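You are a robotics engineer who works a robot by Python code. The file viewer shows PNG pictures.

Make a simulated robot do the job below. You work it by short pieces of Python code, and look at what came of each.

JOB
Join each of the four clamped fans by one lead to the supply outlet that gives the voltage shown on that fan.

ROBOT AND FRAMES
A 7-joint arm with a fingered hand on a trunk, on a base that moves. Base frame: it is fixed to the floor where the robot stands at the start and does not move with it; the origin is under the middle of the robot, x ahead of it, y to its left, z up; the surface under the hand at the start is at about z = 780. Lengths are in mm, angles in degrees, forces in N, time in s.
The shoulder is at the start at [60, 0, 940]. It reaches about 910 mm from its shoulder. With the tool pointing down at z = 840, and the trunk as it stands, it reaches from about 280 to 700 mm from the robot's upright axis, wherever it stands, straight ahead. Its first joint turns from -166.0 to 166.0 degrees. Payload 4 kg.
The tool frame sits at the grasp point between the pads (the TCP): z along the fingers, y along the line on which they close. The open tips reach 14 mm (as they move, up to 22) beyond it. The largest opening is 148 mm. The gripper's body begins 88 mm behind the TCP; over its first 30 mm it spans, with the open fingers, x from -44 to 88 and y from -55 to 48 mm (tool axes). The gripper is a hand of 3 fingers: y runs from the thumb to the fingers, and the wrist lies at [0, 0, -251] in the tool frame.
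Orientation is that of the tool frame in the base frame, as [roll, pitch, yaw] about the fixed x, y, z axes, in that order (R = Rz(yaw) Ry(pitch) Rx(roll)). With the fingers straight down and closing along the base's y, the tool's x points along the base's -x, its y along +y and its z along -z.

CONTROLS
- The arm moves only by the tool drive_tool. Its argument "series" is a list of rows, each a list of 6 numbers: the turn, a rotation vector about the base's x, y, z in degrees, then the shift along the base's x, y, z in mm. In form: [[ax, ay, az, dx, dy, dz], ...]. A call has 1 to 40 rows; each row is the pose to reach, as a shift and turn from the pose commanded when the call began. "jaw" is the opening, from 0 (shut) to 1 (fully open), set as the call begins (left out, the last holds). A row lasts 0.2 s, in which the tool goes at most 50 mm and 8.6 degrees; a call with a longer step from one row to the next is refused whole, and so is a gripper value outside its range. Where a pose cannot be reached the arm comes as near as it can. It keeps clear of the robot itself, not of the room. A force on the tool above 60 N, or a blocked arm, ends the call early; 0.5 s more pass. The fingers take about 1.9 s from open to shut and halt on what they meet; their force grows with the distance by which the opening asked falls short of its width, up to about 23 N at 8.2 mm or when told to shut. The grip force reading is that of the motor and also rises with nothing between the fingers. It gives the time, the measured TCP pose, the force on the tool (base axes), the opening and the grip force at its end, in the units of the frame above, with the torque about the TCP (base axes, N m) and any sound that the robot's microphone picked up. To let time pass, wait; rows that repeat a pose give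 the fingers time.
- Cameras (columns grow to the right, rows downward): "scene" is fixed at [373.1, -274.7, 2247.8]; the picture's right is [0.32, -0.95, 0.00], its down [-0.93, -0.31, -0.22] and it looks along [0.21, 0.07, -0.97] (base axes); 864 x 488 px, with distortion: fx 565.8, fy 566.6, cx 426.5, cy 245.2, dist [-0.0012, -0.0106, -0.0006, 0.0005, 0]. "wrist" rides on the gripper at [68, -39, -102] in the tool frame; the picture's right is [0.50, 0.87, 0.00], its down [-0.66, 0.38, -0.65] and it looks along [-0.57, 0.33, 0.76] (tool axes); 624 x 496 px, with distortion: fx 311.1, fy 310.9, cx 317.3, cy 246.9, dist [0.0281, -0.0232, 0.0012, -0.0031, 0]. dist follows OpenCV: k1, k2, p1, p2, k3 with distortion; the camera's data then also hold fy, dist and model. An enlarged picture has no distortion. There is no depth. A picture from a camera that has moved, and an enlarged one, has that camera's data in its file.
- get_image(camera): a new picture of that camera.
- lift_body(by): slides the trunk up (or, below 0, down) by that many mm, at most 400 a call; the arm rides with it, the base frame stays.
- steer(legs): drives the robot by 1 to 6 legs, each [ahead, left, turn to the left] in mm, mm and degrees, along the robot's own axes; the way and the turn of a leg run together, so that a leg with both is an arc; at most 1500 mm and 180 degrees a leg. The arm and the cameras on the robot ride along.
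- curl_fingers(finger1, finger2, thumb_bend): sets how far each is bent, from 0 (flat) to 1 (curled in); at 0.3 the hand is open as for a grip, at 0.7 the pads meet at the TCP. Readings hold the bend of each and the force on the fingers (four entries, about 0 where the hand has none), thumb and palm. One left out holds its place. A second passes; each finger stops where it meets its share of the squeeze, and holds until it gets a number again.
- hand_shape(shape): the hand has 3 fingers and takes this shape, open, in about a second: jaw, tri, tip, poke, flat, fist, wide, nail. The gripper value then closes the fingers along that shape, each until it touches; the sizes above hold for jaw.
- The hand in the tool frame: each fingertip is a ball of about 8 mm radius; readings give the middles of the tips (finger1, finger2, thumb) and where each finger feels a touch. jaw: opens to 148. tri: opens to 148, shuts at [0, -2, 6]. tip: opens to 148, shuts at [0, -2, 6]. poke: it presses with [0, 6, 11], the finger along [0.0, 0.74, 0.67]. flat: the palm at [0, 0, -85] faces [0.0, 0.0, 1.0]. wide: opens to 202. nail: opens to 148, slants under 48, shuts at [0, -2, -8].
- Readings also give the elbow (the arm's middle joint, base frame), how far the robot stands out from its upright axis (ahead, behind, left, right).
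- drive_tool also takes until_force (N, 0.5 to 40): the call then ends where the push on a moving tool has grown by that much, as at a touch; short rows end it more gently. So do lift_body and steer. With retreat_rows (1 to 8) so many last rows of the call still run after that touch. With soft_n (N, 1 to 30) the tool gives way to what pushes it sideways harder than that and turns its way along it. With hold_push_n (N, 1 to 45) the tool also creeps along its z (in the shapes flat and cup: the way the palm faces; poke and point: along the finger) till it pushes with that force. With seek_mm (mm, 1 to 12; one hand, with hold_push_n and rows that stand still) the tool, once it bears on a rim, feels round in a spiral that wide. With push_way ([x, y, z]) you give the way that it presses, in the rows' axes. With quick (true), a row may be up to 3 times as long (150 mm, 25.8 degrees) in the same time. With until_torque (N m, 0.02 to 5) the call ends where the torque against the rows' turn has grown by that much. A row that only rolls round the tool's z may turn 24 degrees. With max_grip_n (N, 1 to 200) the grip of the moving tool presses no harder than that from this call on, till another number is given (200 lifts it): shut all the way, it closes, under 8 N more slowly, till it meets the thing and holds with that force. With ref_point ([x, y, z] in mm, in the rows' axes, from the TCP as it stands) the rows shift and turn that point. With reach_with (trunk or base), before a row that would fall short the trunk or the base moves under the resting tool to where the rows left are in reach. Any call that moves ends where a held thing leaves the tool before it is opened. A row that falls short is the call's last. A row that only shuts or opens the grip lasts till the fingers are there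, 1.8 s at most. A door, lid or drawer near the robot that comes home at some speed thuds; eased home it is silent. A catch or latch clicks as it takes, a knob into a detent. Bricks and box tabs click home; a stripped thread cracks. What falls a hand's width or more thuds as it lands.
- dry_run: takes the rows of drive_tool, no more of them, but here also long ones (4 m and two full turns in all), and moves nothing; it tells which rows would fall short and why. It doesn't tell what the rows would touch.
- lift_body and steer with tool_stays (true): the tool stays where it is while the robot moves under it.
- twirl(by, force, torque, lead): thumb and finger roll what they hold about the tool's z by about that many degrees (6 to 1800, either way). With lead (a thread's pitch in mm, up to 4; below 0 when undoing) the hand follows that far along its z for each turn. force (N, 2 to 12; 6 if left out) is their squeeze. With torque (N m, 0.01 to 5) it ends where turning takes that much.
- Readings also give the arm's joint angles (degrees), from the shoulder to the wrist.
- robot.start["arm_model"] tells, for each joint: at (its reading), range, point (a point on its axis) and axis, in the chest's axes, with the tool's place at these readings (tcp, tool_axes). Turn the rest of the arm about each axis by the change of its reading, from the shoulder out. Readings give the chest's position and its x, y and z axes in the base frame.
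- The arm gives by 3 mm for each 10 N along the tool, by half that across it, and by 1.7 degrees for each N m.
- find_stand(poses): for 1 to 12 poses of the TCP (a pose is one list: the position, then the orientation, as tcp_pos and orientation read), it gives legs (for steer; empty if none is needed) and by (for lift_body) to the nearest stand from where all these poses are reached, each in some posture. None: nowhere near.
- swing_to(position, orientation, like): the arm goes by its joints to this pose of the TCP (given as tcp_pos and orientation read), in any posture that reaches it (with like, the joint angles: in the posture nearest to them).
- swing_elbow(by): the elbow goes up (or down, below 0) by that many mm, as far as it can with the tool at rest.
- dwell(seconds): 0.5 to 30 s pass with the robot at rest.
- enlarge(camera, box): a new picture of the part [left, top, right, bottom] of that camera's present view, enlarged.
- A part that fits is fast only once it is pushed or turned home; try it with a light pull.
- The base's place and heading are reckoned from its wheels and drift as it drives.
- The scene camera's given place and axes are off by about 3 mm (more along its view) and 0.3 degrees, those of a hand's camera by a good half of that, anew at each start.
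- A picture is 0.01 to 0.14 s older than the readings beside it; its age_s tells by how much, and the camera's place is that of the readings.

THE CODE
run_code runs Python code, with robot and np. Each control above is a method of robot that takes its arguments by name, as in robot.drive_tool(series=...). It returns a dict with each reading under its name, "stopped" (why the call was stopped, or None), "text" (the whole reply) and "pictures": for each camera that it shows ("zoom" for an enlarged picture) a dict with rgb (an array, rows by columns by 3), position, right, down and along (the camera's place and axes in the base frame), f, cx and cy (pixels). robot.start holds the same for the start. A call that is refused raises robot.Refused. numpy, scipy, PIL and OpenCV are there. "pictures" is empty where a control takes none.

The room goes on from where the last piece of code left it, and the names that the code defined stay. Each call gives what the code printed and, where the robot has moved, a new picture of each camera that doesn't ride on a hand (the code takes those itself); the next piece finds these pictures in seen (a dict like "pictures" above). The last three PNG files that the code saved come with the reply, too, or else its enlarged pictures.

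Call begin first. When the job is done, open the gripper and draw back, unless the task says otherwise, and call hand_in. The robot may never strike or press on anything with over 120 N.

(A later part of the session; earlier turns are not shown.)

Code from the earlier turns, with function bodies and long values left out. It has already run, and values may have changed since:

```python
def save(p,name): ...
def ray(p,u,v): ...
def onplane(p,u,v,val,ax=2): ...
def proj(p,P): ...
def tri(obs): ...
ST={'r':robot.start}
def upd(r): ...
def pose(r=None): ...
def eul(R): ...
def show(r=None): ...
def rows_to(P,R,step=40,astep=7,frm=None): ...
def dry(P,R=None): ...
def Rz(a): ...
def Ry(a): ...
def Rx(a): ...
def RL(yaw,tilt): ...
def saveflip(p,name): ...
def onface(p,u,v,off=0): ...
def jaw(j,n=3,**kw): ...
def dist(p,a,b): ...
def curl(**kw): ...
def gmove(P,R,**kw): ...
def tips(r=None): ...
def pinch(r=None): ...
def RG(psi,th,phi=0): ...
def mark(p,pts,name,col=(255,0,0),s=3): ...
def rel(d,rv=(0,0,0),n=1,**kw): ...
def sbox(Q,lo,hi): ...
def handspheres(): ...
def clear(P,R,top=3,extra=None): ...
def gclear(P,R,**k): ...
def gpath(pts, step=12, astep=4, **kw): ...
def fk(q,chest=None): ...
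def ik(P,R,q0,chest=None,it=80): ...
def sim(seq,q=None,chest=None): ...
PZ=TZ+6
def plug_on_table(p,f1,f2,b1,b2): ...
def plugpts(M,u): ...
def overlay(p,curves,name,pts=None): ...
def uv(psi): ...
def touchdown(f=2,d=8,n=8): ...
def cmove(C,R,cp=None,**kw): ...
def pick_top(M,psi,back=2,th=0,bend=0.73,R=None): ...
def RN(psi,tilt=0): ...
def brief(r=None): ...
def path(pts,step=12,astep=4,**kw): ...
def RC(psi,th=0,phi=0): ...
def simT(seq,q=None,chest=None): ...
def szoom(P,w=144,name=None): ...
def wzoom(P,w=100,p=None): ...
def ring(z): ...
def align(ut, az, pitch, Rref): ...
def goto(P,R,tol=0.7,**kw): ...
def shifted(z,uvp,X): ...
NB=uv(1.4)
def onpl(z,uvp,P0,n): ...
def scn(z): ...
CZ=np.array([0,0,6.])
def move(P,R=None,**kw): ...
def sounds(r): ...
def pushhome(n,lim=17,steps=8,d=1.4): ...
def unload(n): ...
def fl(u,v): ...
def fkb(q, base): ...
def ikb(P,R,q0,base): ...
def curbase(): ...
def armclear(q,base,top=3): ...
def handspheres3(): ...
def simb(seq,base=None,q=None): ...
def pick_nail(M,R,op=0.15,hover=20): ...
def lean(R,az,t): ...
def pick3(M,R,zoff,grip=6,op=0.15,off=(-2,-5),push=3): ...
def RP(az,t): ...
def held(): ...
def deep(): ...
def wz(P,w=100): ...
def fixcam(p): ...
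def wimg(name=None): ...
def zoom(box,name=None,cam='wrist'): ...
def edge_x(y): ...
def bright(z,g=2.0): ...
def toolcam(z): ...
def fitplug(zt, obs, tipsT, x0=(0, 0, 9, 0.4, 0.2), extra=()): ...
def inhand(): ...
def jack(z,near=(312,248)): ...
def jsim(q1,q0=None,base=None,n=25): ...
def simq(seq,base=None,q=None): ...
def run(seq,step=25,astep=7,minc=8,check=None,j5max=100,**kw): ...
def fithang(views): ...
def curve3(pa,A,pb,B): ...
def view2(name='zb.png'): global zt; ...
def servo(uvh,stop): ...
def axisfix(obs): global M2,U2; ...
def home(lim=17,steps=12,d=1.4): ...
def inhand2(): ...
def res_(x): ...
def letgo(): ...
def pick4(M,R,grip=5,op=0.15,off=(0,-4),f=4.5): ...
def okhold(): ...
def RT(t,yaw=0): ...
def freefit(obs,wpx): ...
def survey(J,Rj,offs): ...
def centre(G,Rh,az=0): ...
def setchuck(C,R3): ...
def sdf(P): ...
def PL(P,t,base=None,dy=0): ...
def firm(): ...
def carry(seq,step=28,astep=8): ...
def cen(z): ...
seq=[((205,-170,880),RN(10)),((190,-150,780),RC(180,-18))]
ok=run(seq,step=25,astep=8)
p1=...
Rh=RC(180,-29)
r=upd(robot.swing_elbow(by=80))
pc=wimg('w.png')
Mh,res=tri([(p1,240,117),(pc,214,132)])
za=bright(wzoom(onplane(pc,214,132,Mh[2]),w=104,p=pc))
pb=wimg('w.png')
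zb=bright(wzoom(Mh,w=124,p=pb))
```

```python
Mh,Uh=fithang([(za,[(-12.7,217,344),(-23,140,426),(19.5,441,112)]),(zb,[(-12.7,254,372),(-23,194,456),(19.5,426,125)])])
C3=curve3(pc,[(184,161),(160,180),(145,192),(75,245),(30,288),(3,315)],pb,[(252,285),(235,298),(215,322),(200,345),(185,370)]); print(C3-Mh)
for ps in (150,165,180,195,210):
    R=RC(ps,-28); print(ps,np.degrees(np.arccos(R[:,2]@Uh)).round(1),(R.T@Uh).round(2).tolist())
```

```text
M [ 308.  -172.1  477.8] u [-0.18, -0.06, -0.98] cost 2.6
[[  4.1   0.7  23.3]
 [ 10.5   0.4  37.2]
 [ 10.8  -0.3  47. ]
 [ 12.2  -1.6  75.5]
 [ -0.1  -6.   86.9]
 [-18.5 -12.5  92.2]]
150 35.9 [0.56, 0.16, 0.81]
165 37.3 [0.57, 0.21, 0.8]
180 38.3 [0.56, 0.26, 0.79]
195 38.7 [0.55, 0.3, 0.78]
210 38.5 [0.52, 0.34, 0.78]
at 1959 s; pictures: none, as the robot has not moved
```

```python
Rh=RC(180,-24); G=Mh-Uh*3.0
centre(G,Rh); wimg('w.png'); brief()
seq=[((255,-180,540),RC(180,-24)),((228,-195,660),RC(180,-18)),((225,-205,780),RC(180,-10)),((250,-215,940),RC(180,0)),((290,-220,960),RC(90,0)),((340,-220,955),RC(-2,10)),((470,-225,905),RC(-2,55)),((500,-235,885),RC(-3,72))]
print('\n'.join(simq(seq)[4]))
```

```text
chuck err [ 0.2 -0.3 -0.7] [-19.0, 81.2, -12.0, 104.6, -9.1, -28.7, -92.2]
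[306.3, -172.2, 485.5] F [-0.3, -0.5, -0.2] w 42.0 tips [[25.5, 14.2, 6.0], [-24.6, 15.3, 6.2], [0.4, -29.2, 6.2]] ff [0.0, 0.0, 0.0, 0.0, 0.1, 0.1] touch None 
[ 255. -180.  540.] q [-20.9  72.3 -13.3 121.6  -8.7 -36.9 -93.3] err 0.0 (78, 'table', 'wrist') (85, 'table', 'fore')
[ 228. -195.  660.] q [-15.9  47.1 -13.1 135.9 -20.  -21.5 -92.4] err 0.0 (67, 'table', 'body') (124, 'table', 'fore')
[ 225. -205.  780.] q [ 13.2  23.8  15.8 134.3 -26.8  14.1 -94.4] err 0.0 (61, 'table', 'f150') (173, 'table', 'fore')
[ 250. -215.  940.] q [  28.3   13.1   31.5  112.    -8.1   57.  -113.7] err 0.0 (71, 'table', 'f150') (209, 'rack', 'chest')
[ 290. -220.  960.] q [ 15.7  16.9  17.7 101.4  -5.7  62.6 -26.8] err 0.0 (169, 'table', 'f150') (209, 'rack', 'chest')
[ 340. -220.  955.] q [  3.   17.8   2.6 100.8  -1.2  51.4  61.5] err 0.0 (174, 'table', 'f150') (209, 'rack', 'chest')
[ 470. -225.  905.] q [ -2.8  28.6  -4.3 116.7  -2.6 -20.3  64.3] err 0.0 (111, 'table', 'f150') (209, 'rack', 'chest')
[ 500. -235.  885.] q [ -3.1  40.8  -5.5 116.8   0.2 -49.4  63.7] err 0.0 (82, 'table', 'f150') (152, 'table', 'fore')
at 1964 s; pictures: scene, zb.png, w.png
```

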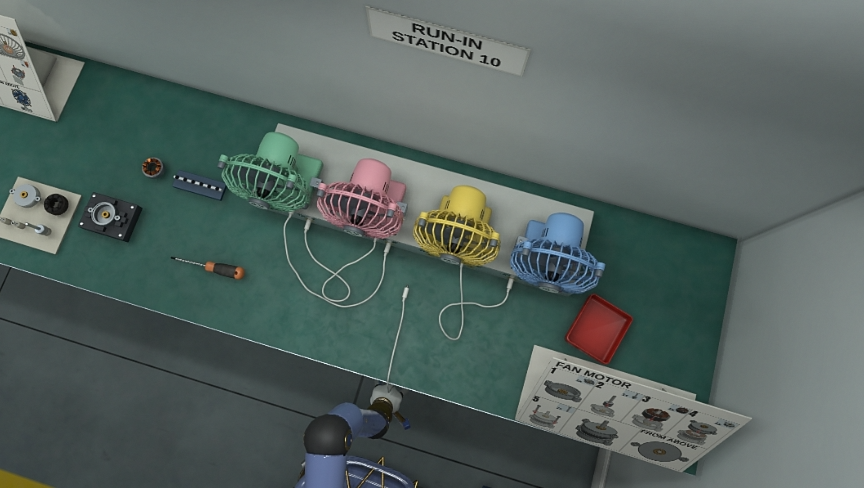

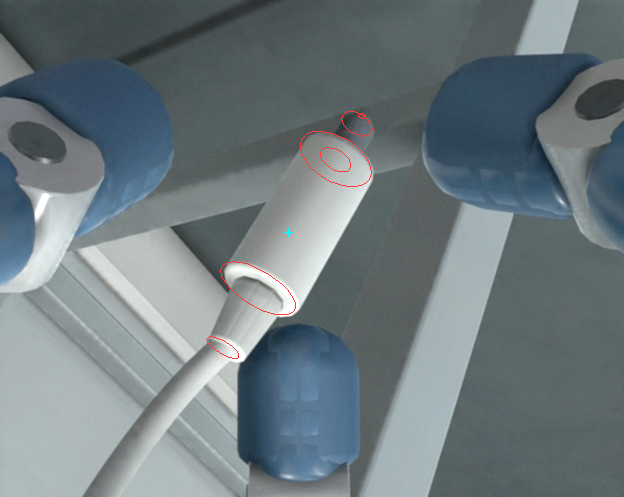

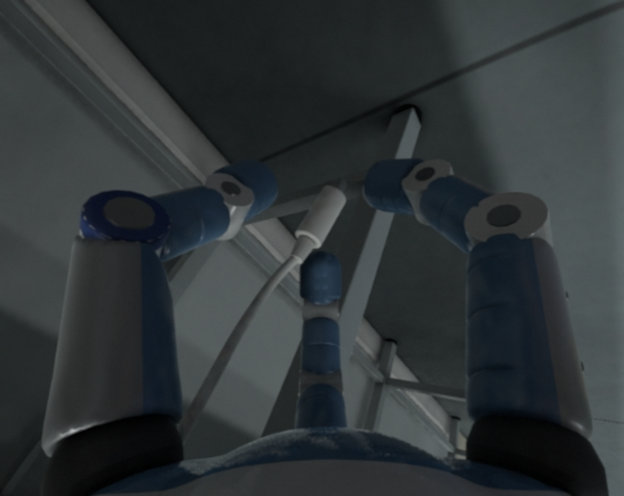

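```python
jaw(0.16,2)
r=jaw(0,4,max_grip_n=6); brief()
zt=inhand(); save(zt,'za.png'); print(held())
```

```text
[306.3, -172.2, 485.5] F [0.1, 0.2, -0.1] w 9.8 tips [[5.2, 1.8, 5.0], [-12.3, 7.8, 5.9], [0.9, -13.6, 5.1]] ff [1.8, 3.2, 0.1, 0.0, 3.2, 0.0] touch [[0.2, 0.3, 6.9], [-9.1, 2.1, 5.1], [-3.4, -7.6, 5.8]] 
True
at 1967 s; pictures: scene, za.png
```

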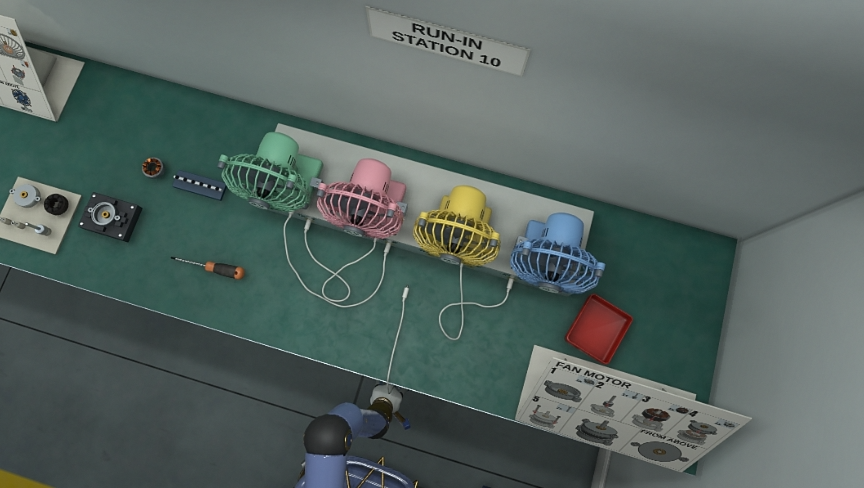

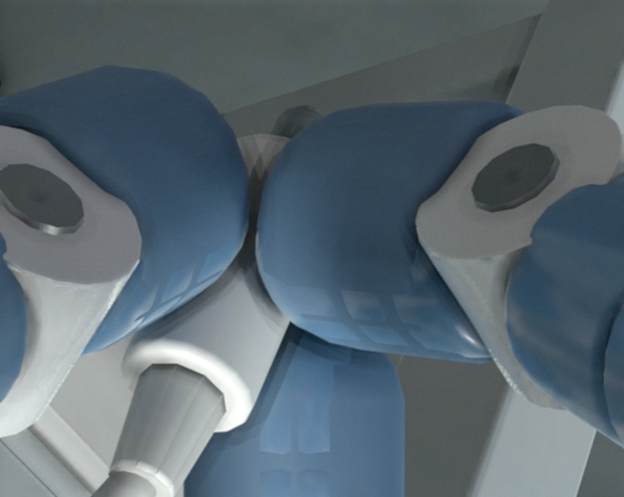

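```python
MT,UT=fitplug(zt,[(-12.7,187,386),(-23,140,487),(19.5,297,125)],ST['r']['fingertips']); overlay(zt,plugpts(MT,UT),'za.png'); wimg('w.png')
print(pose()[1]@UT)
```

```text
M [-4.4 -2.3 10.6] u [0.39, 0.14, 0.91] tilt 24.3 az 19.5 cost 2.0 tip [ 4.3  0.7 30.9]
[-0.  -0.1 -1. ]
at 1967 s; pictures: za.png, w.png
```

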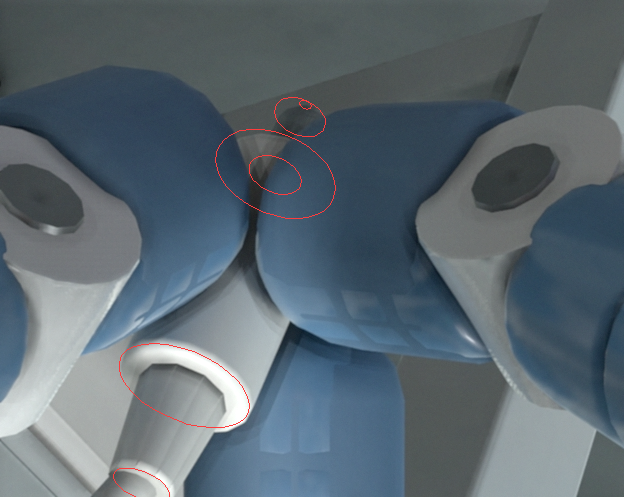

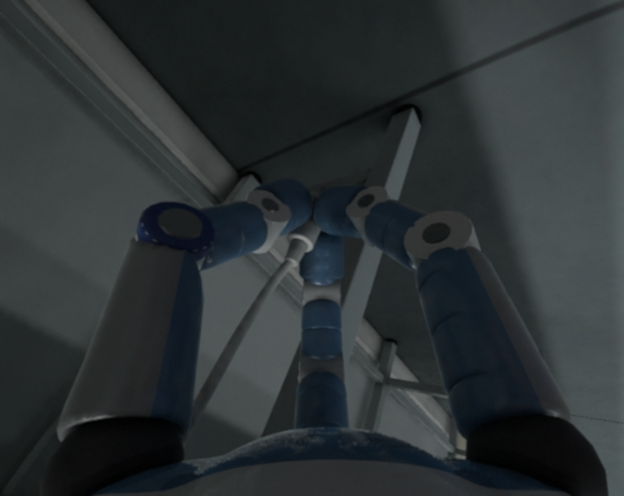

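```python
jaw(0.17,3,max_grip_n=200); upd(robot.dwell(seconds=1.5))
zt=inhand(); save(zt,'za.png')
p_,R_=pose(); c=p_+R_@CZ
Rh=RC(180,-21)
cmove(c+R_@np.array([-4.0,-2.0,1.0]),Rh,cp=CZ,step=2,astep=2); upd(robot.dwell(seconds=2.0)); brief(); print(pose()[0]+pose()[1]@CZ-c)
zt=inhand(); save(zt,'zb.png')
```

```text
[311.8, -173.1, 486.1] F [0.3, 0.2, -0.1] w 25.8 tips [[17.9, 9.6, 6.4], [-18.6, 10.3, 5.5], [0.9, -21.1, 6.4]] ff [0.1, 0.0, 0.1, 0.0, 0.0, 0.1] touch None 
[ 5.3 -0.9  0.5]
at 1974 s; pictures: scene, za.png, zb.png
```

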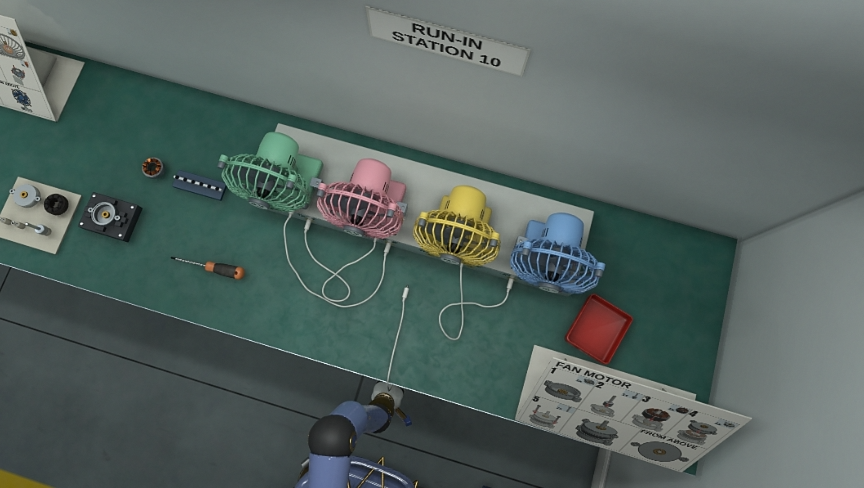

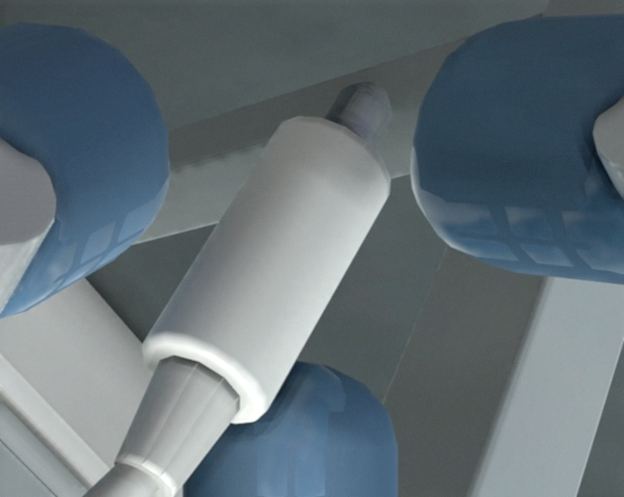

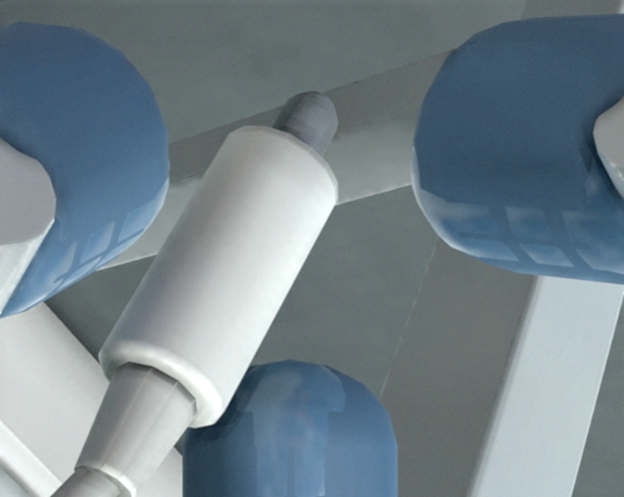

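```python
jaw(0.28,2)
Rh=RC(180,-29)
cmove(G-uv(0)*32,Rh,cp=CZ,step=6,astep=3)
for ps in (135,125,115):
    R=RC(ps,-29); print(ps,np.degrees(np.arccos(R[:,2]@Uh)).round(1),(R.T@Uh).round(2).tolist()); print('\n'.join(simq([(G+uv(ps)*35-R@CZ,R),(G-R@CZ,R)])[4]))
upd(robot.dwell(seconds=4)); pc=wimg('w.png'); za=bright(wzoom(Mh,w=124,p=pc)); overlay(za,plugpts(Mh,Uh),'za.png')
```

```text
135 34.9 [0.56, 0.13, 0.82]
[ 281.7 -145.1  486. ] q [-45.5  85.6 -21.6  99.5  52.9  -9.4 -84.4] err 0.0 (80, 'table', 'wrist') (83, 'table', 'fore')
[ 306.5 -169.8  486. ] q [-40.3  85.9 -22.2  96.7  49.7  -8.8 -85.9] err 0.0 (57, 'table', 'wrist') (60, 'table', 'fore')
125 33.5 [0.54, 0.11, 0.83]
[ 286.8 -140.8  486. ] q [-57.7  92.8 -35.7  94.1  65.8   9.5 -76. ] err 0.0 (59, 'table', 'wrist') (62, 'table', 'fore')
[ 306.9 -169.5  486. ] q [-51.   92.1 -34.5  92.5  64.8   7.2 -80.7] err 0.0 (41, 'table', 'wrist') (45, 'table', 'fore')
115 31.8 [0.52, 0.09, 0.85]
[ 292.5 -137.5  486. ] q [-63.   99.4 -45.6  88.1  65.1  24.8 -58.9] err 0.0 (37, 'table', 'wrist') (40, 'table', 'fore')
[ 307.3 -169.2  486. ] q [-57.5  98.9 -44.8  87.8  65.9  22.2 -64.5] err 0.0 (25, 'table', 'wrist') (28, 'table', 'fore')
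at 1981 s; pictures: scene, w.png, za.png
```

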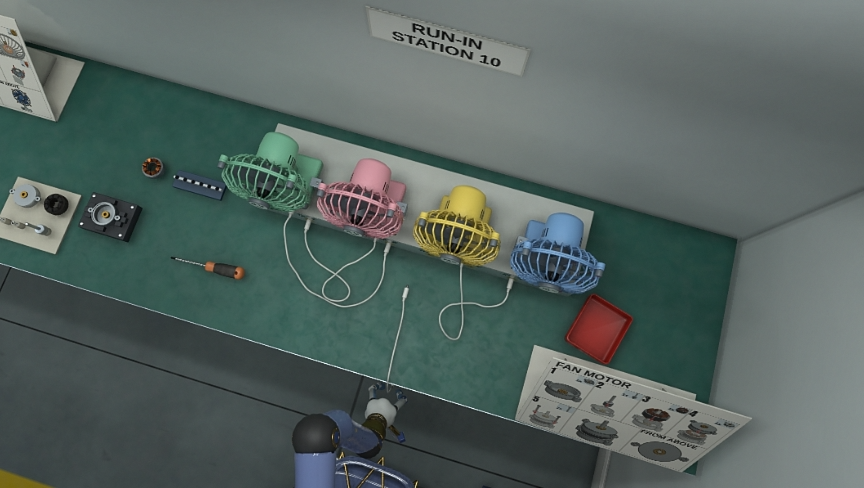

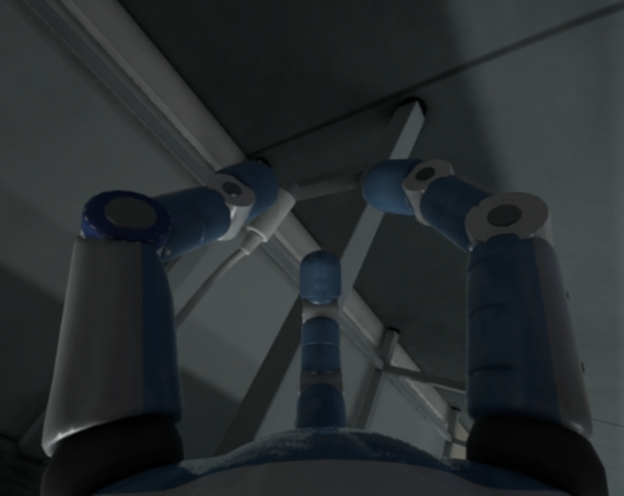

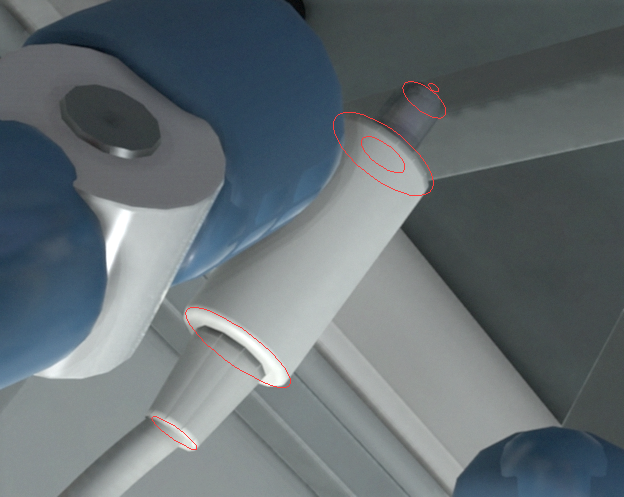

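```python
Rh=RC(145,-28); G=Mh-Uh*3.5
cmove(G+uv(160)*33,Rh,cp=CZ,step=6,astep=4)
cmove(G,Rh,cp=CZ,step=5); upd(robot.dwell(seconds=0.5)); cmove(G,Rh,cp=CZ,step=5); upd(robot.dwell(seconds=1.5))
print(pose()[0]+pose()[1]@CZ-G,ST['r']['joint angles'])
zb=bright(zoom([240,140,410,310])); overlay(zb,plugpts(Mh,Uh),'zb.png',pts=[pose()[0]+pose()[1]@CZ])
jaw(0.15,2); r=jaw(0.04,4,max_grip_n=8); brief()
zt=inhand(); save(zt,'za.png')
```

```text
[ 0.3 -0.8  0.8] [-33.2, 84.5, -16.2, 99.1, 33.7, -17.4, -85.9]
[306.6, -171.0, 487.3] F [-0.2, 0.3, -0.5] w 12.1 tips [[9.7, 6.3, 4.0], [-10.7, 7.0, 6.2], [-0.4, -13.5, 5.0]] ff [2.4, 4.4, 0.0, 0.0, 4.4, 0.0] touch [[5.5, 2.9, 7.4], [-7.3, 2.9, 3.2], [-1.1, -7.3, 4.7]]
at 1991 s; pictures: scene, zb.png, za.png
```

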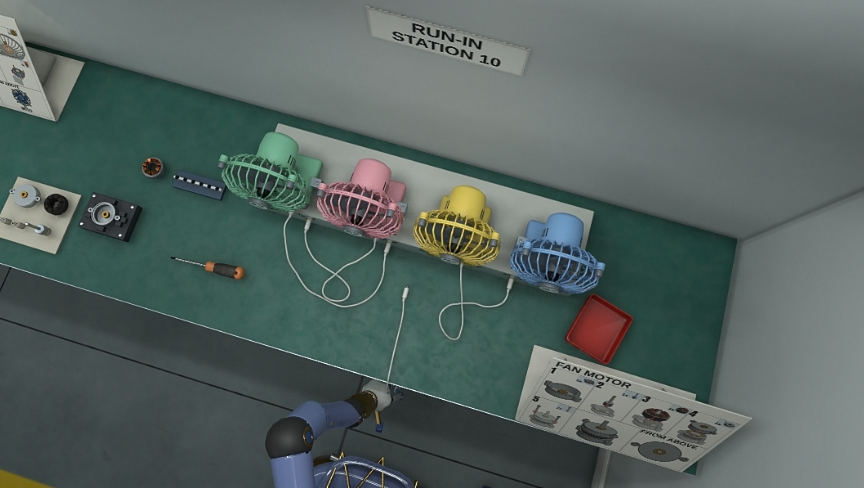

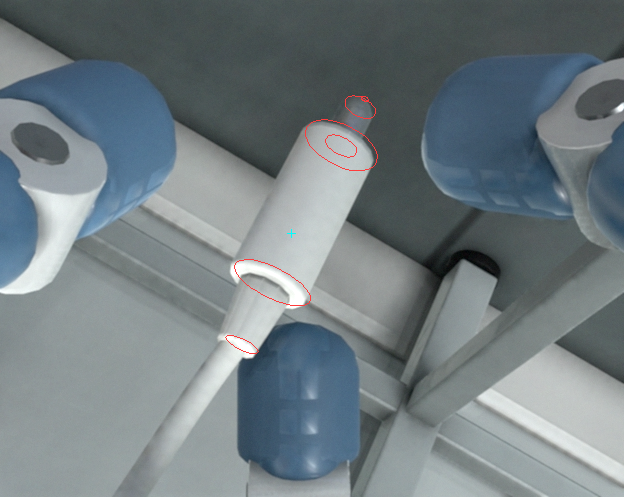

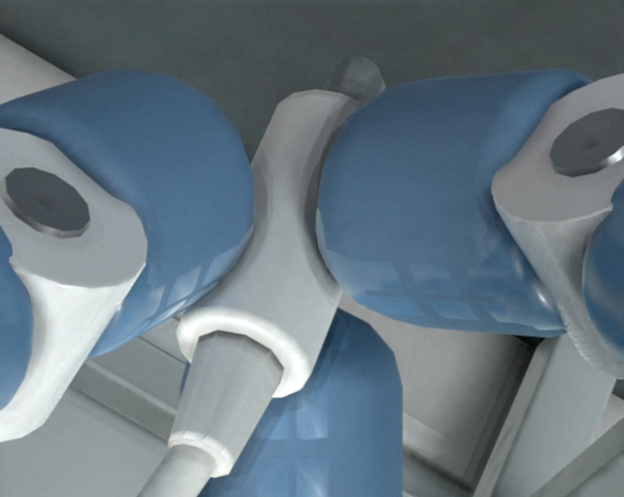

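```python
MT,UT=fitplug(zt,[(-12.7,243,358),(-23,200,452),(19.5,355,85)],ST['r']['fingertips'])
seq=[((270,-175,425),RC(160,-24))]
ok=run(seq,step=8,astep=4,check=held)
z=szoom(np.array([430,-220,785.]),w=240,name='sz.png')
seq=[((245,-185,540),RC(175,-24)),((226,-195,660),RC(180,-18)),((222,-205,780),RC(180,-10)),((250,-212,940),RC(180,0)),((290,-215,960),RC(90,0)),((340,-215,955),RC(-1,10)),((450,-215,915),RC(-1,55)),((480,-215,895),RC(-1,72))]
print('\n'.join(simq(seq)[4]))
if ok: ok=run(seq,step=26,astep=8,check=held)
upd(robot.dwell(seconds=0.5)); brief()
zt=inhand(); save(zt,'zb.png'); w1=wimg('w.png')
```

```text
M [ 1.6  0.2 10.6] u [0.42, 0.13, 0.9] tilt 26.1 az 17.7 cost 2.0 tip [10.9  3.2 30.6]
[269.8, -174.7, 425.4] [-24.3, 92.1, -10.3, 97.4, 14.7, -27.3, -88.7] [2.1, 4.7, 0.0, 0.1, 4.8, 0.1] [[3.6, 2.9, 6.4], [-6.6, 1.8, 3.5], [-1.3, -6.7, 4.8]]
[ 245. -185.  540.] q [-20.6  73.6 -11.8 122.1  -3.  -37.7 -93.5] err 0.0 (100, 'table', 'body') (102, 'table', 'fore')
[ 226. -195.  660.] q [-15.2  48.6 -12.1 135.8 -17.3 -22.7 -95.1] err 0.0 (71, 'table', 'body') (133, 'table', 'fore')
[ 222. -205.  780.] q [  9.8  24.5  12.1 135.  -25.   12.  -95.8] err 0.0 (63, 'table', 'f150') (174, 'table', 'fore')
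[ 250. -212.  940.] q [  24.9   13.3   28.3  112.9   -7.6   55.6 -113.6] err 0.0 (74, 'table', 'f150') (208, 'rack', 'chest')
[ 290. -215.  960.] q [ 12.3  17.   14.5 102.4  -4.8  61.2 -26.8] err 0.0 (168, 'table', 'f150') (208, 'rack', 'chest')
[ 340. -215.  955.] q [ -0.3  18.2  -0.6 101.8   0.2  50.   60. ] err 0.0 (174, 'table', 'f150') (208, 'rack', 'chest')
[ 450. -215.  915.] q [ -1.   25.9  -1.  121.2   0.2 -22.1  60.4] err 0.0 (121, 'table', 'f150') (208, 'rack', 'chest')
[ 480. -215.  895.] q [ -1.   38.6  -1.  121.5   0.5 -52.   60.4] err 0.0 (92, 'table', 'f150') (168, 'table', 'fore')
[245.5, -185.0, 539.0] [-20.0, 74.9, -11.2, 120.7, -2.4, -37.5, -94.0] [2.3, 5.6, 0.0, 0.0, 6.3, 0.0] [[5.4, 2.9, 6.6], [-7.3, 1.8, 3.7], [-0.8, -6.4, 5.2]]
[226.4, -195.8, 659.8] [-15.6, 50.3, -12.4, 135.2, -17.3, -23.9, -94.7] [3.2, 6.8, 0.1, 0.0, 7.6, 0.0] [[4.2, 3.4, 7.1], [-7.0, 1.9, 3.8], [-1.4, -6.7, 5.2]]
[221.8, -204.8, 779.5] [8.7, 25.9, 10.9, 135.1, -27.1, 10.6, -93.6] [3.2, 6.6, 0.1, 0.0, 7.2, 0.0] [[4.9, 3.1, 7.6], [-7.0, 2.8, 3.6], [-0.9, -7.3, 5.3]]
[250.3, -212.3, 942.4] [26.3, 14.2, 29.9, 113.2, -8.1, 54.9, -113.4] [3.0, 6.4, 0.1, 0.1, 6.7, 0.0] [[4.7, 2.9, 6.2], [-6.7, 1.7, 4.5], [-1.5, -6.9, 5.3]]
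[288.7, -214.7, 960.3] [12.1, 17.7, 14.5, 103.2, -5.3, 59.9, -26.2] [3.4, 6.6, 0.0, 0.1, 6.2, 0.0] [[5.4, 3.4, 6.0], [-6.2, 2.6, 3.9], [-1.1, -6.4, 3.9]]
[340.4, -213.8, 955.0] [-1.5, 18.9, -1.9, 102.9, 0.8, 47.9, 59.9] [3.6, 7.2, 0.0, 0.0, 6.4, 0.1] [[4.7, 3.6, 6.2], [-6.1, 2.8, 4.2], [-0.4, -5.8, 3.2]]
[448.9, -214.9, 914.1] [-0.4, 27.1, -0.1, 121.2, 1.5, -23.2, 58.8] [4.0, 7.0, 0.1, 0.1, 6.3, 0.1] [[4.0, 4.0, 5.9], [-6.1, 3.4, 4.0], [-1.2, -6.5, 3.3]]
[481.5, -215.0, 894.6] [0.3, 40.0, 0.6, 120.8, 0.8, -52.5, 59.5] [4.1, 7.1, 0.0, 0.0, 6.2, 0.1] [[4.7, 3.7, 5.8], [-6.3, 3.7, 3.4], [-1.2, -5.6, 4.1]]
[481.5, -214.9, 894.3] F [0.4, 0.2, -0.5] w 12.7 tips [[10.2, 6.2, 5.2], [-9.9, 6.4, 4.6], [0.9, -10.7, 4.2]] ff [3.9, 7.0, 0.1, 0.0, 6.2, 0.0] touch [[4.5, 3.9, 6.4], [-5.1, 3.0, 4.5], [-1.2, -5.9, 3.8]]
at 2009 s; pictures: scene, sz.png, zb.png, w.png
```

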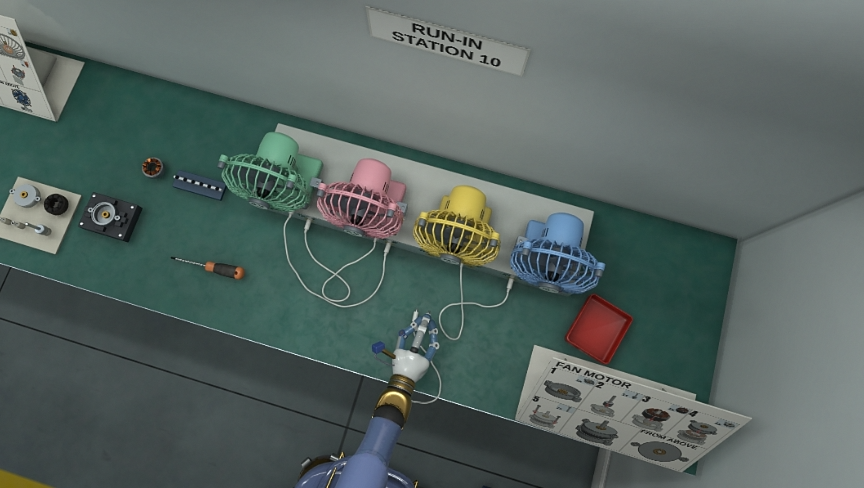

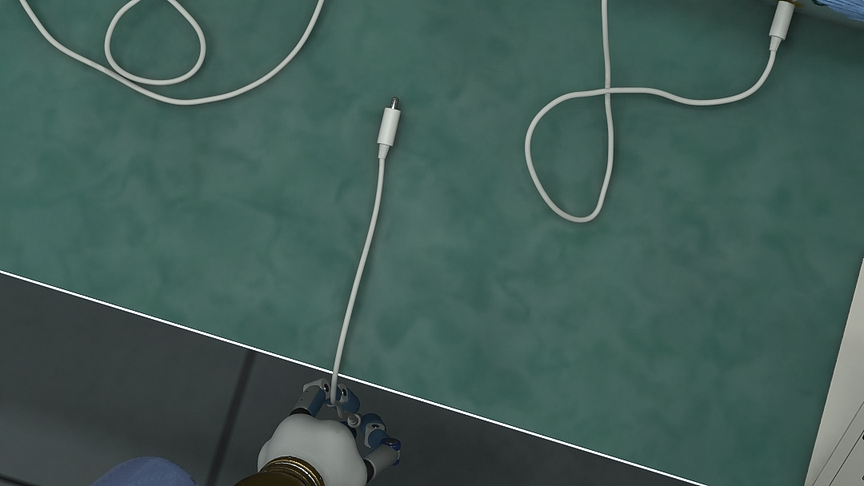

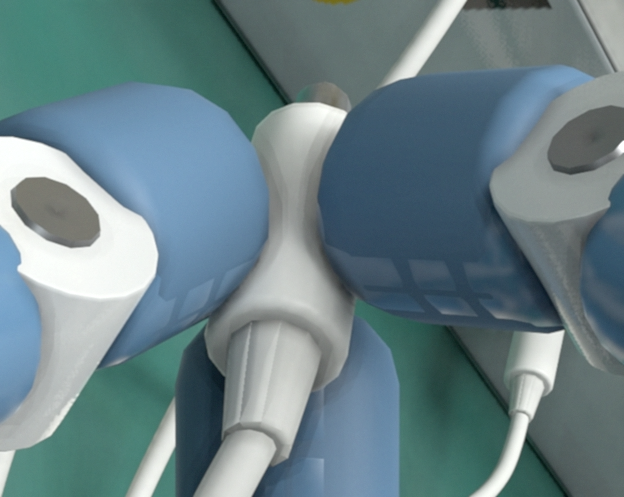

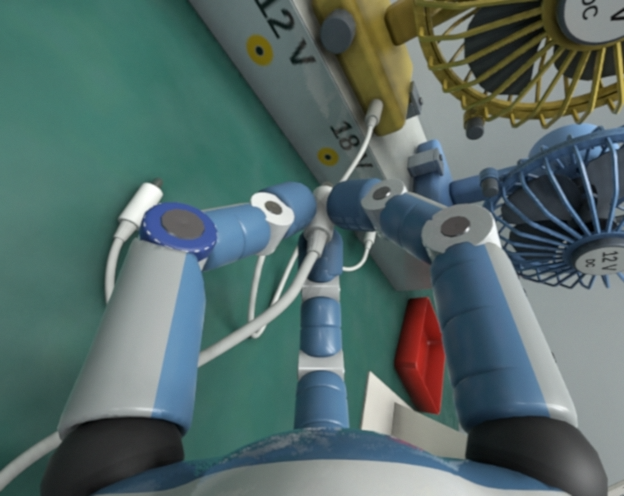

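```python
MT,UT=fitplug(zt,[(-12.7,279,350),(-23,255,441),(19.5,321,105)],ST['r']['fingertips']); TP=MT+UT*22.3
overlay(zt,plugpts(MT,UT),'za.png')
H0=onplane(w1,259,50,810); print(H0, onplane(w1,140,205,PZ))
z1=wzoom(H0,w=104,p=w1); e1=ring(z1); print(e1); save(z1,'z1.png')
for pit in (0,4,8):
    Ri=align(UT,1.4,pit,RC(1.4,74)); print(pit,np.round(Ri[:,2],3).tolist(),clear(H0+NB*9-Ri@TP,Ri))
```

```text
M [ 1.4  1.  11. ] u [0.21, 0.04, 0.98] tilt 12.3 az 12.0 cost 1.5 tip [ 6.   2.  32.8]
[ 657.7 -165.5  810. ] [ 495.9 -181.7  786.5]
((313.27813720703125, 253.64480590820312), (52.59878158569336, 70.46150207519531), 149.5424041748047)
0 [0.978, -0.04, -0.203] [(3, 'table', 'f150'), (14, 'supply', 'f30'), (26, 'fanbase', 'f30')]
4 [0.962, -0.041, -0.27] [(8, 'table', 'f270'), (12, 'supply', 'f30'), (23, 'fanbase', 'f30')]
8 [0.941, -0.042, -0.336] [(10, 'supply', 'f30'), (13, 'table', 'f270'), (20, 'fanbase', 'f30')]
at 2009 s; pictures: za.png, z1.png
```

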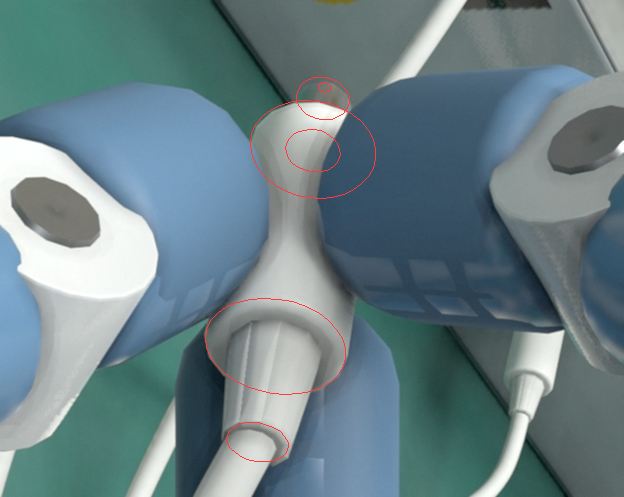

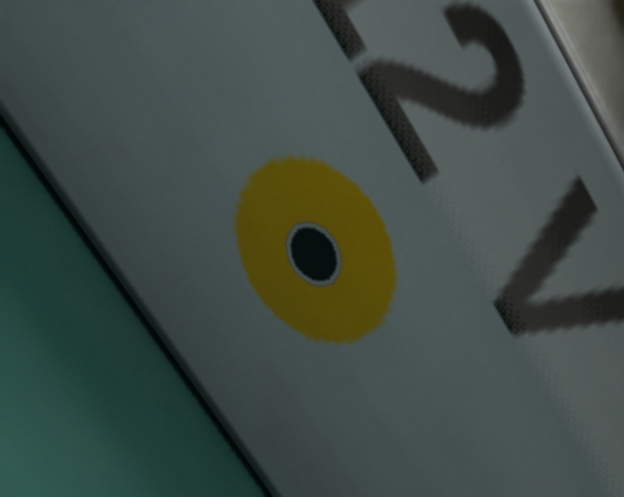

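```python
Ri=align(UT,1.4,4,RC(1.4,74))
cmove(H0+[-75,-30,35],Ri,cp=TP,step=12,astep=5,until_force=5); upd(robot.dwell(seconds=0.5))
z2=wzoom(H0,w=104); e2=ring(z2); print(e2)
cmove(H0+[-32,0,12],Ri,cp=TP,step=10,astep=5,until_force=5); upd(robot.dwell(seconds=0.5)); brief()
w2=wimg('w.png'); z3=wzoom(H0,w=104,p=w2); e3=ring(z3); print(e3); save(z3,'z2.png')
obs=[(z_,*e_[0]) for z_,e_ in ((z1,e1),(z2,e2),(z3,e3)) if e_]
Hh,res=tri(obs); print(Hh,res)
zt=inhand(); overlay(zt,plugpts(MT,UT),'zb.png')
```

```text
((305.7060852050781, 262.4393005371094), (68.13972473144531, 82.72012329101562), 141.06324768066406)
[591.1, -166.2, 823.7] F [-0.2, 0.1, -0.1] w 12.3 tips [[10.5, 6.4, 4.7], [-10.1, 5.8, 4.4], [1.0, -11.8, 5.0]] ff [4.5, 7.0, 0.0, 0.1, 5.5, 0.0] touch [[4.9, 3.5, 6.4], [-5.6, 2.9, 4.4], [-0.3, -6.1, 3.9]] 
((314.04449462890625, 258.35626220703125), (70.5868148803711, 85.55879974365234), 111.29167175292969)
[ 657.4 -166.3  809.5] [0.5, 0.6, 0.1]
at 2017 s; pictures: scene, w.png, z2.png, zb.png
```

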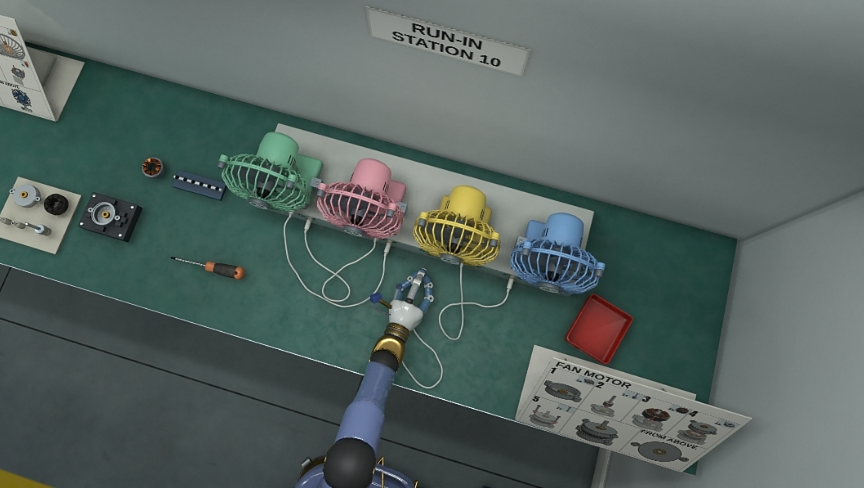

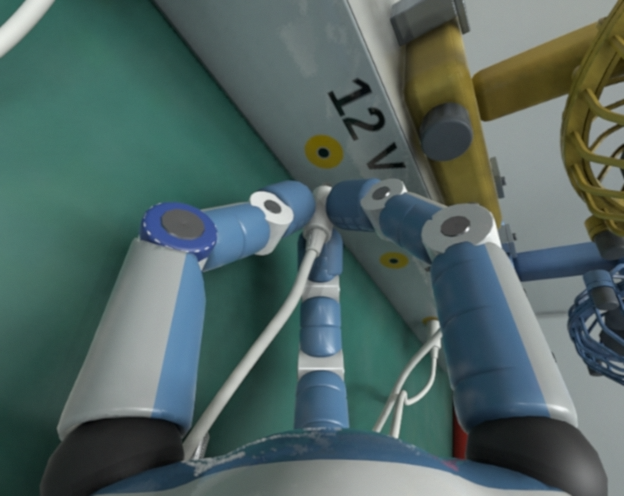

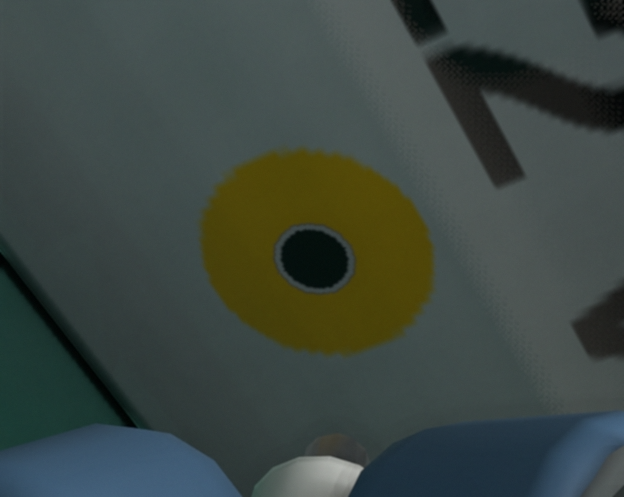

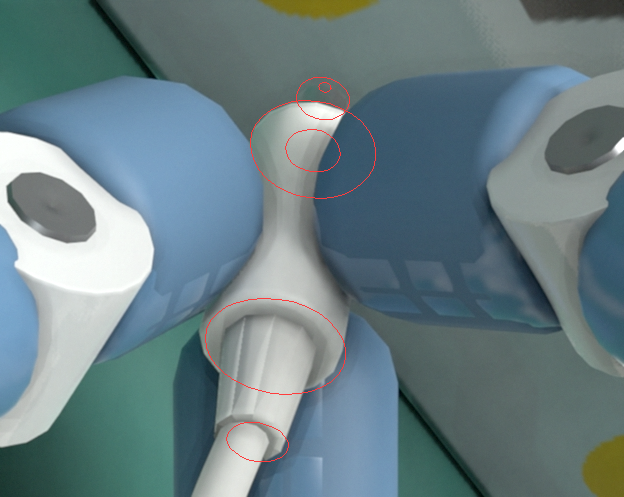

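```python
MT,UT=fitplug(zt,[(-12.7,272,343),(-23,248,433),(19.5,320,103)],ST['r']['fingertips']); TP=MT+UT*22.3
Hh=Hh+NB*2.0
Ri=align(UT,1.4,4,RC(1.4,74)); print(np.round(Ri[:,2],3).tolist())
cmove(Hh-NB*7,Ri,cp=TP,step=5,astep=3,until_force=4); upd(robot.dwell(seconds=0.5)); brief()
zt=inhand(); p_,R_=pose(); overlay(zt,plugpts(MT,UT),'zb.png',pts=[R_.T@(Hh-p_)]); print(ring(zt), p_+R_@TP); save(zt,'za.png')
```

```text
M [ 1.6  0.4 11. ] u [0.2, 0.06, 0.98] tilt 12.1 az 17.2 cost 0.8 tip [ 6.1  1.8 32.8]
[0.962, -0.022, -0.272]
[620.6, -167.1, 813.6] F [-0.1, 0.2, -1.0] w 11.9 tips [[10.5, 6.4, 4.7], [-11.2, 4.1, 4.9], [1.0, -11.8, 5.0]] ff [3.8, 6.7, 0.1, 0.0, 5.4, 0.1] touch [[4.2, 2.8, 6.0], [-5.9, 2.3, 3.8], [-1.1, -6.8, 4.3]] 
None [ 653.9 -166.6  810.7]
at 2019 s; pictures: scene, zb.png, za.png
```

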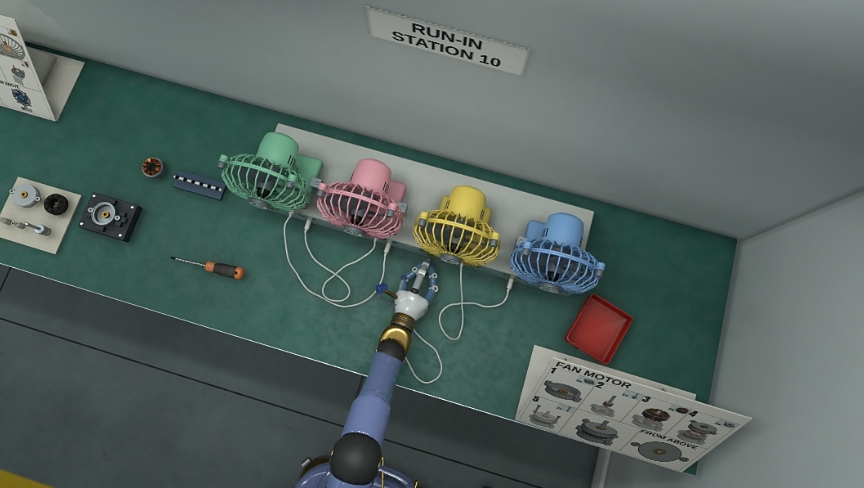

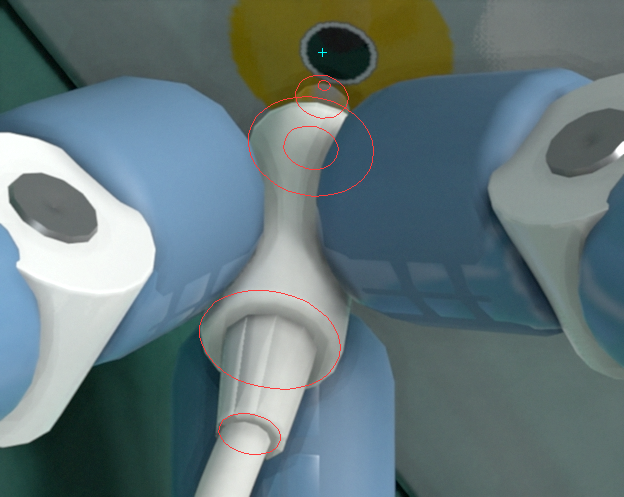

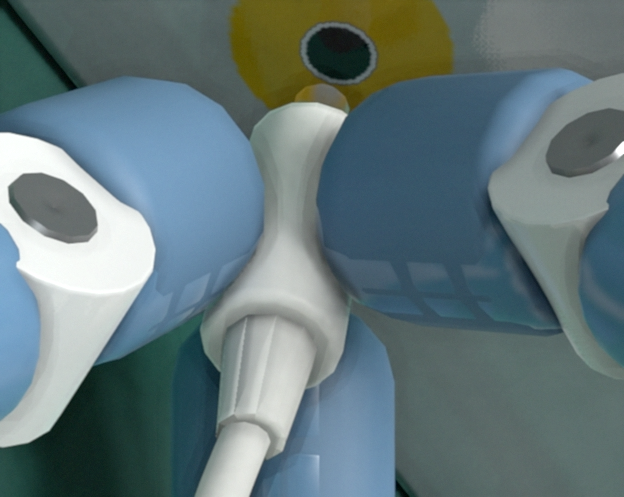

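```python
TP=onpl(zt,(323,96),TP,UT)
d=servo((338,52),0); lat=d-NB*(d@NB)
rel(lat,n=2); upd(robot.dwell(seconds=0.5)); print(pose()[0]+pose()[1]@TP)
zt=inhand(); save(zt,'za.png')
r=rel(NB*(d@NB+3.0),n=7,until_force=3.0); brief()
upd(robot.dwell(seconds=0.5)); print(ST['r']['mean force'],pose()[0]+pose()[1]@TP)
zt=inhand(); overlay(zt,plugpts(MT,UT),'zb.png')
```

```text
hole-tip [5.5 0.9 1. ]
[ 653.9 -167.3  808.9]
[627.0, -165.5, 814.9] F [0.0, 0.0, -0.1] w 12.5 tips [[10.1, 6.7, 4.7], [-9.6, 6.1, 6.4], [-0.5, -10.8, 4.7]] ff [3.9, 6.9, 0.1, 0.0, 5.9, 0.0] touch [[4.9, 3.0, 5.3], [-5.4, 2.3, 3.1], [-1.6, -6.1, 4.2]] STOP:stopped in row 7: the force on the tool changed by as much as was asked; the commanded pose now lies on the row's line, as far along as the tool got
[-0.68, -0.08, 0.06] [ 660.4 -165.9  811.3]
at 2023 s; pictures: scene, za.png, zb.png
```

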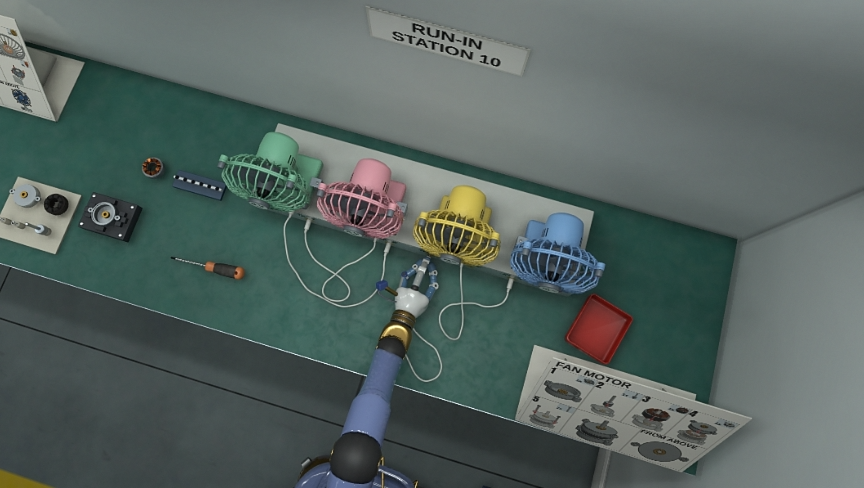

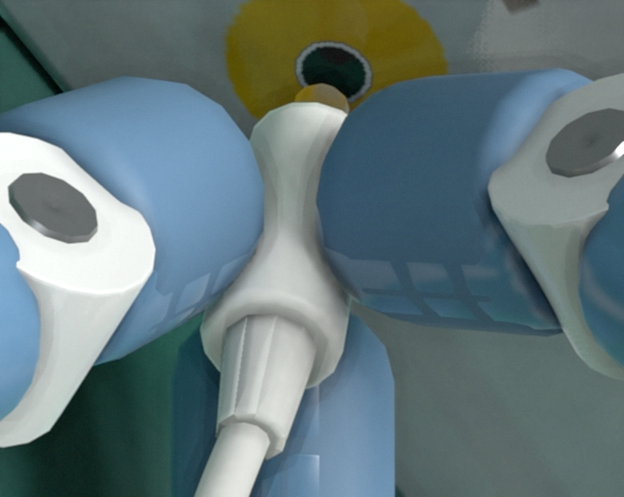

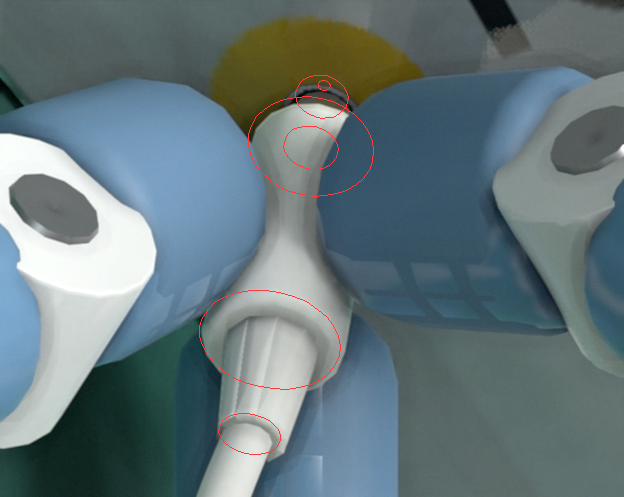

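```python
r=rel(NB*2.0+[0,-0.3,-1.2],n=3,until_force=4); upd(robot.dwell(seconds=0.5)); print(ST['r']['mean force'],pose()[0]+pose()[1]@TP,r['stopped'])
r=rel(NB*1.8+[0,0,-0.3],n=3,until_force=4); upd(robot.dwell(seconds=0.5)); brief(); print(ST['r']['mean force'],pose()[0]+pose()[1]@TP,r['stopped'])
zt=inhand(); save(zt,'zb.png')
zs=szoom(np.array([640,-190,811.]),w=48,name='zs.png')
```

```text
[-3.62, -0.1, 0.05] [ 659.8 -165.6  809.5] None
[629.9, -167.0, 812.2] F [-6.3, 0.7, 1.0] w 12.7 tips [[10.1, 6.7, 4.7], [-9.6, 6.1, 6.4], [-0.5, -10.8, 4.7]] ff [5.4, 8.0, 0.1, 0.0, 6.5, 0.0] touch [[4.7, 2.7, 5.9], [-5.9, 2.5, 4.0], [-0.7, -6.0, 4.2]] 
[-6.38, -0.02, 0.65] [ 663.2 -167.4  808.6] None
at 2026 s; pictures: scene, zb.png, zs.png
```

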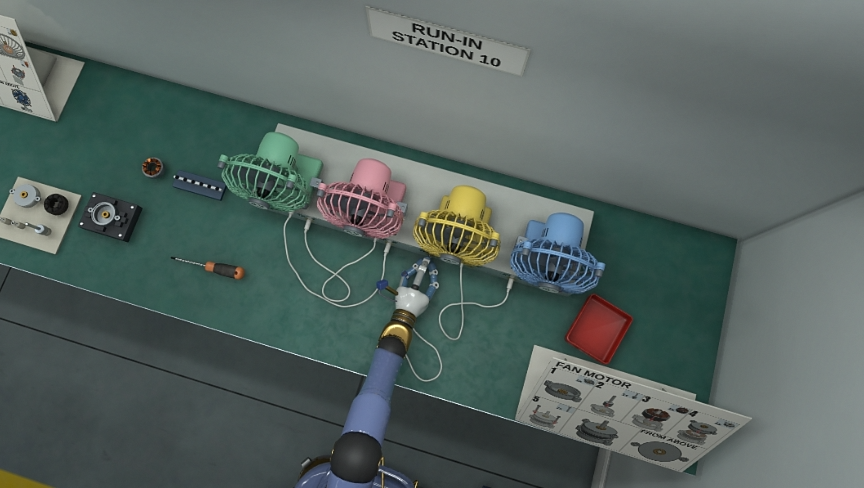

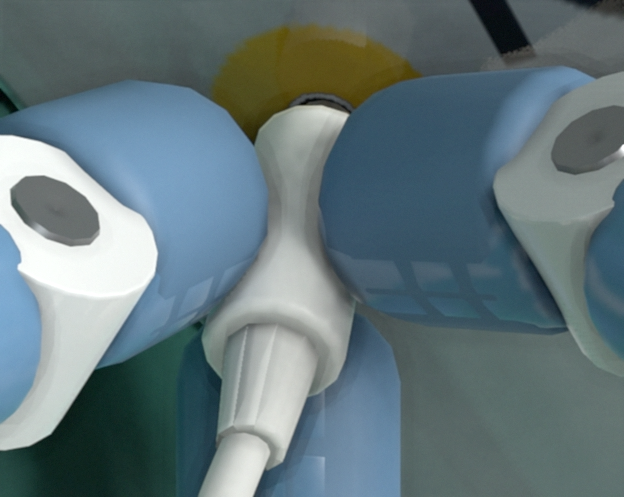

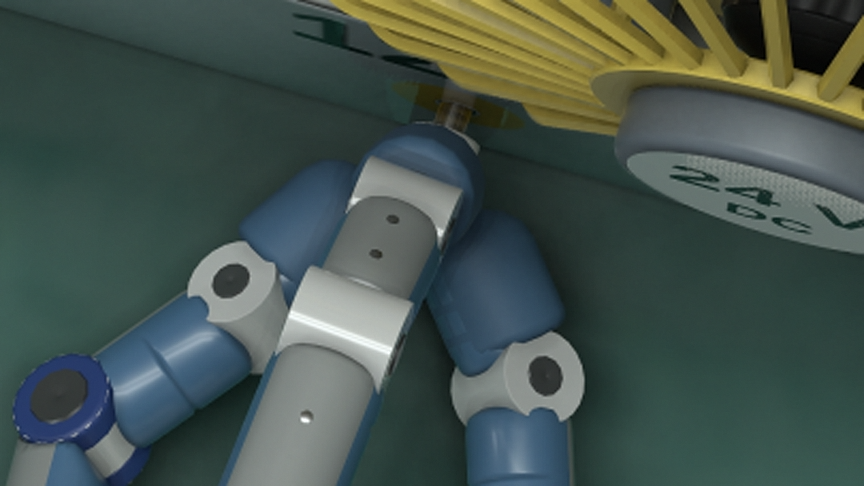

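```python
d=axisfix([(-12.7,275,351),(-23,246,447),(12.7,317,156)]); print(d)
```

```text
M [ 1.4  1.  10.3] u [0.22, 0.08, 0.97] tilt 13.3 az 19.0 cost 1.4 tip [ 6.3  2.7 31.9]
axis az 1.0 pitch down 2.5 tip [ 662.5 -167.   810.2] hole [ 659.4 -166.2  809.5]
[ 0.  -0.1 -0.9]
at 2026 s; pictures: za.png
```

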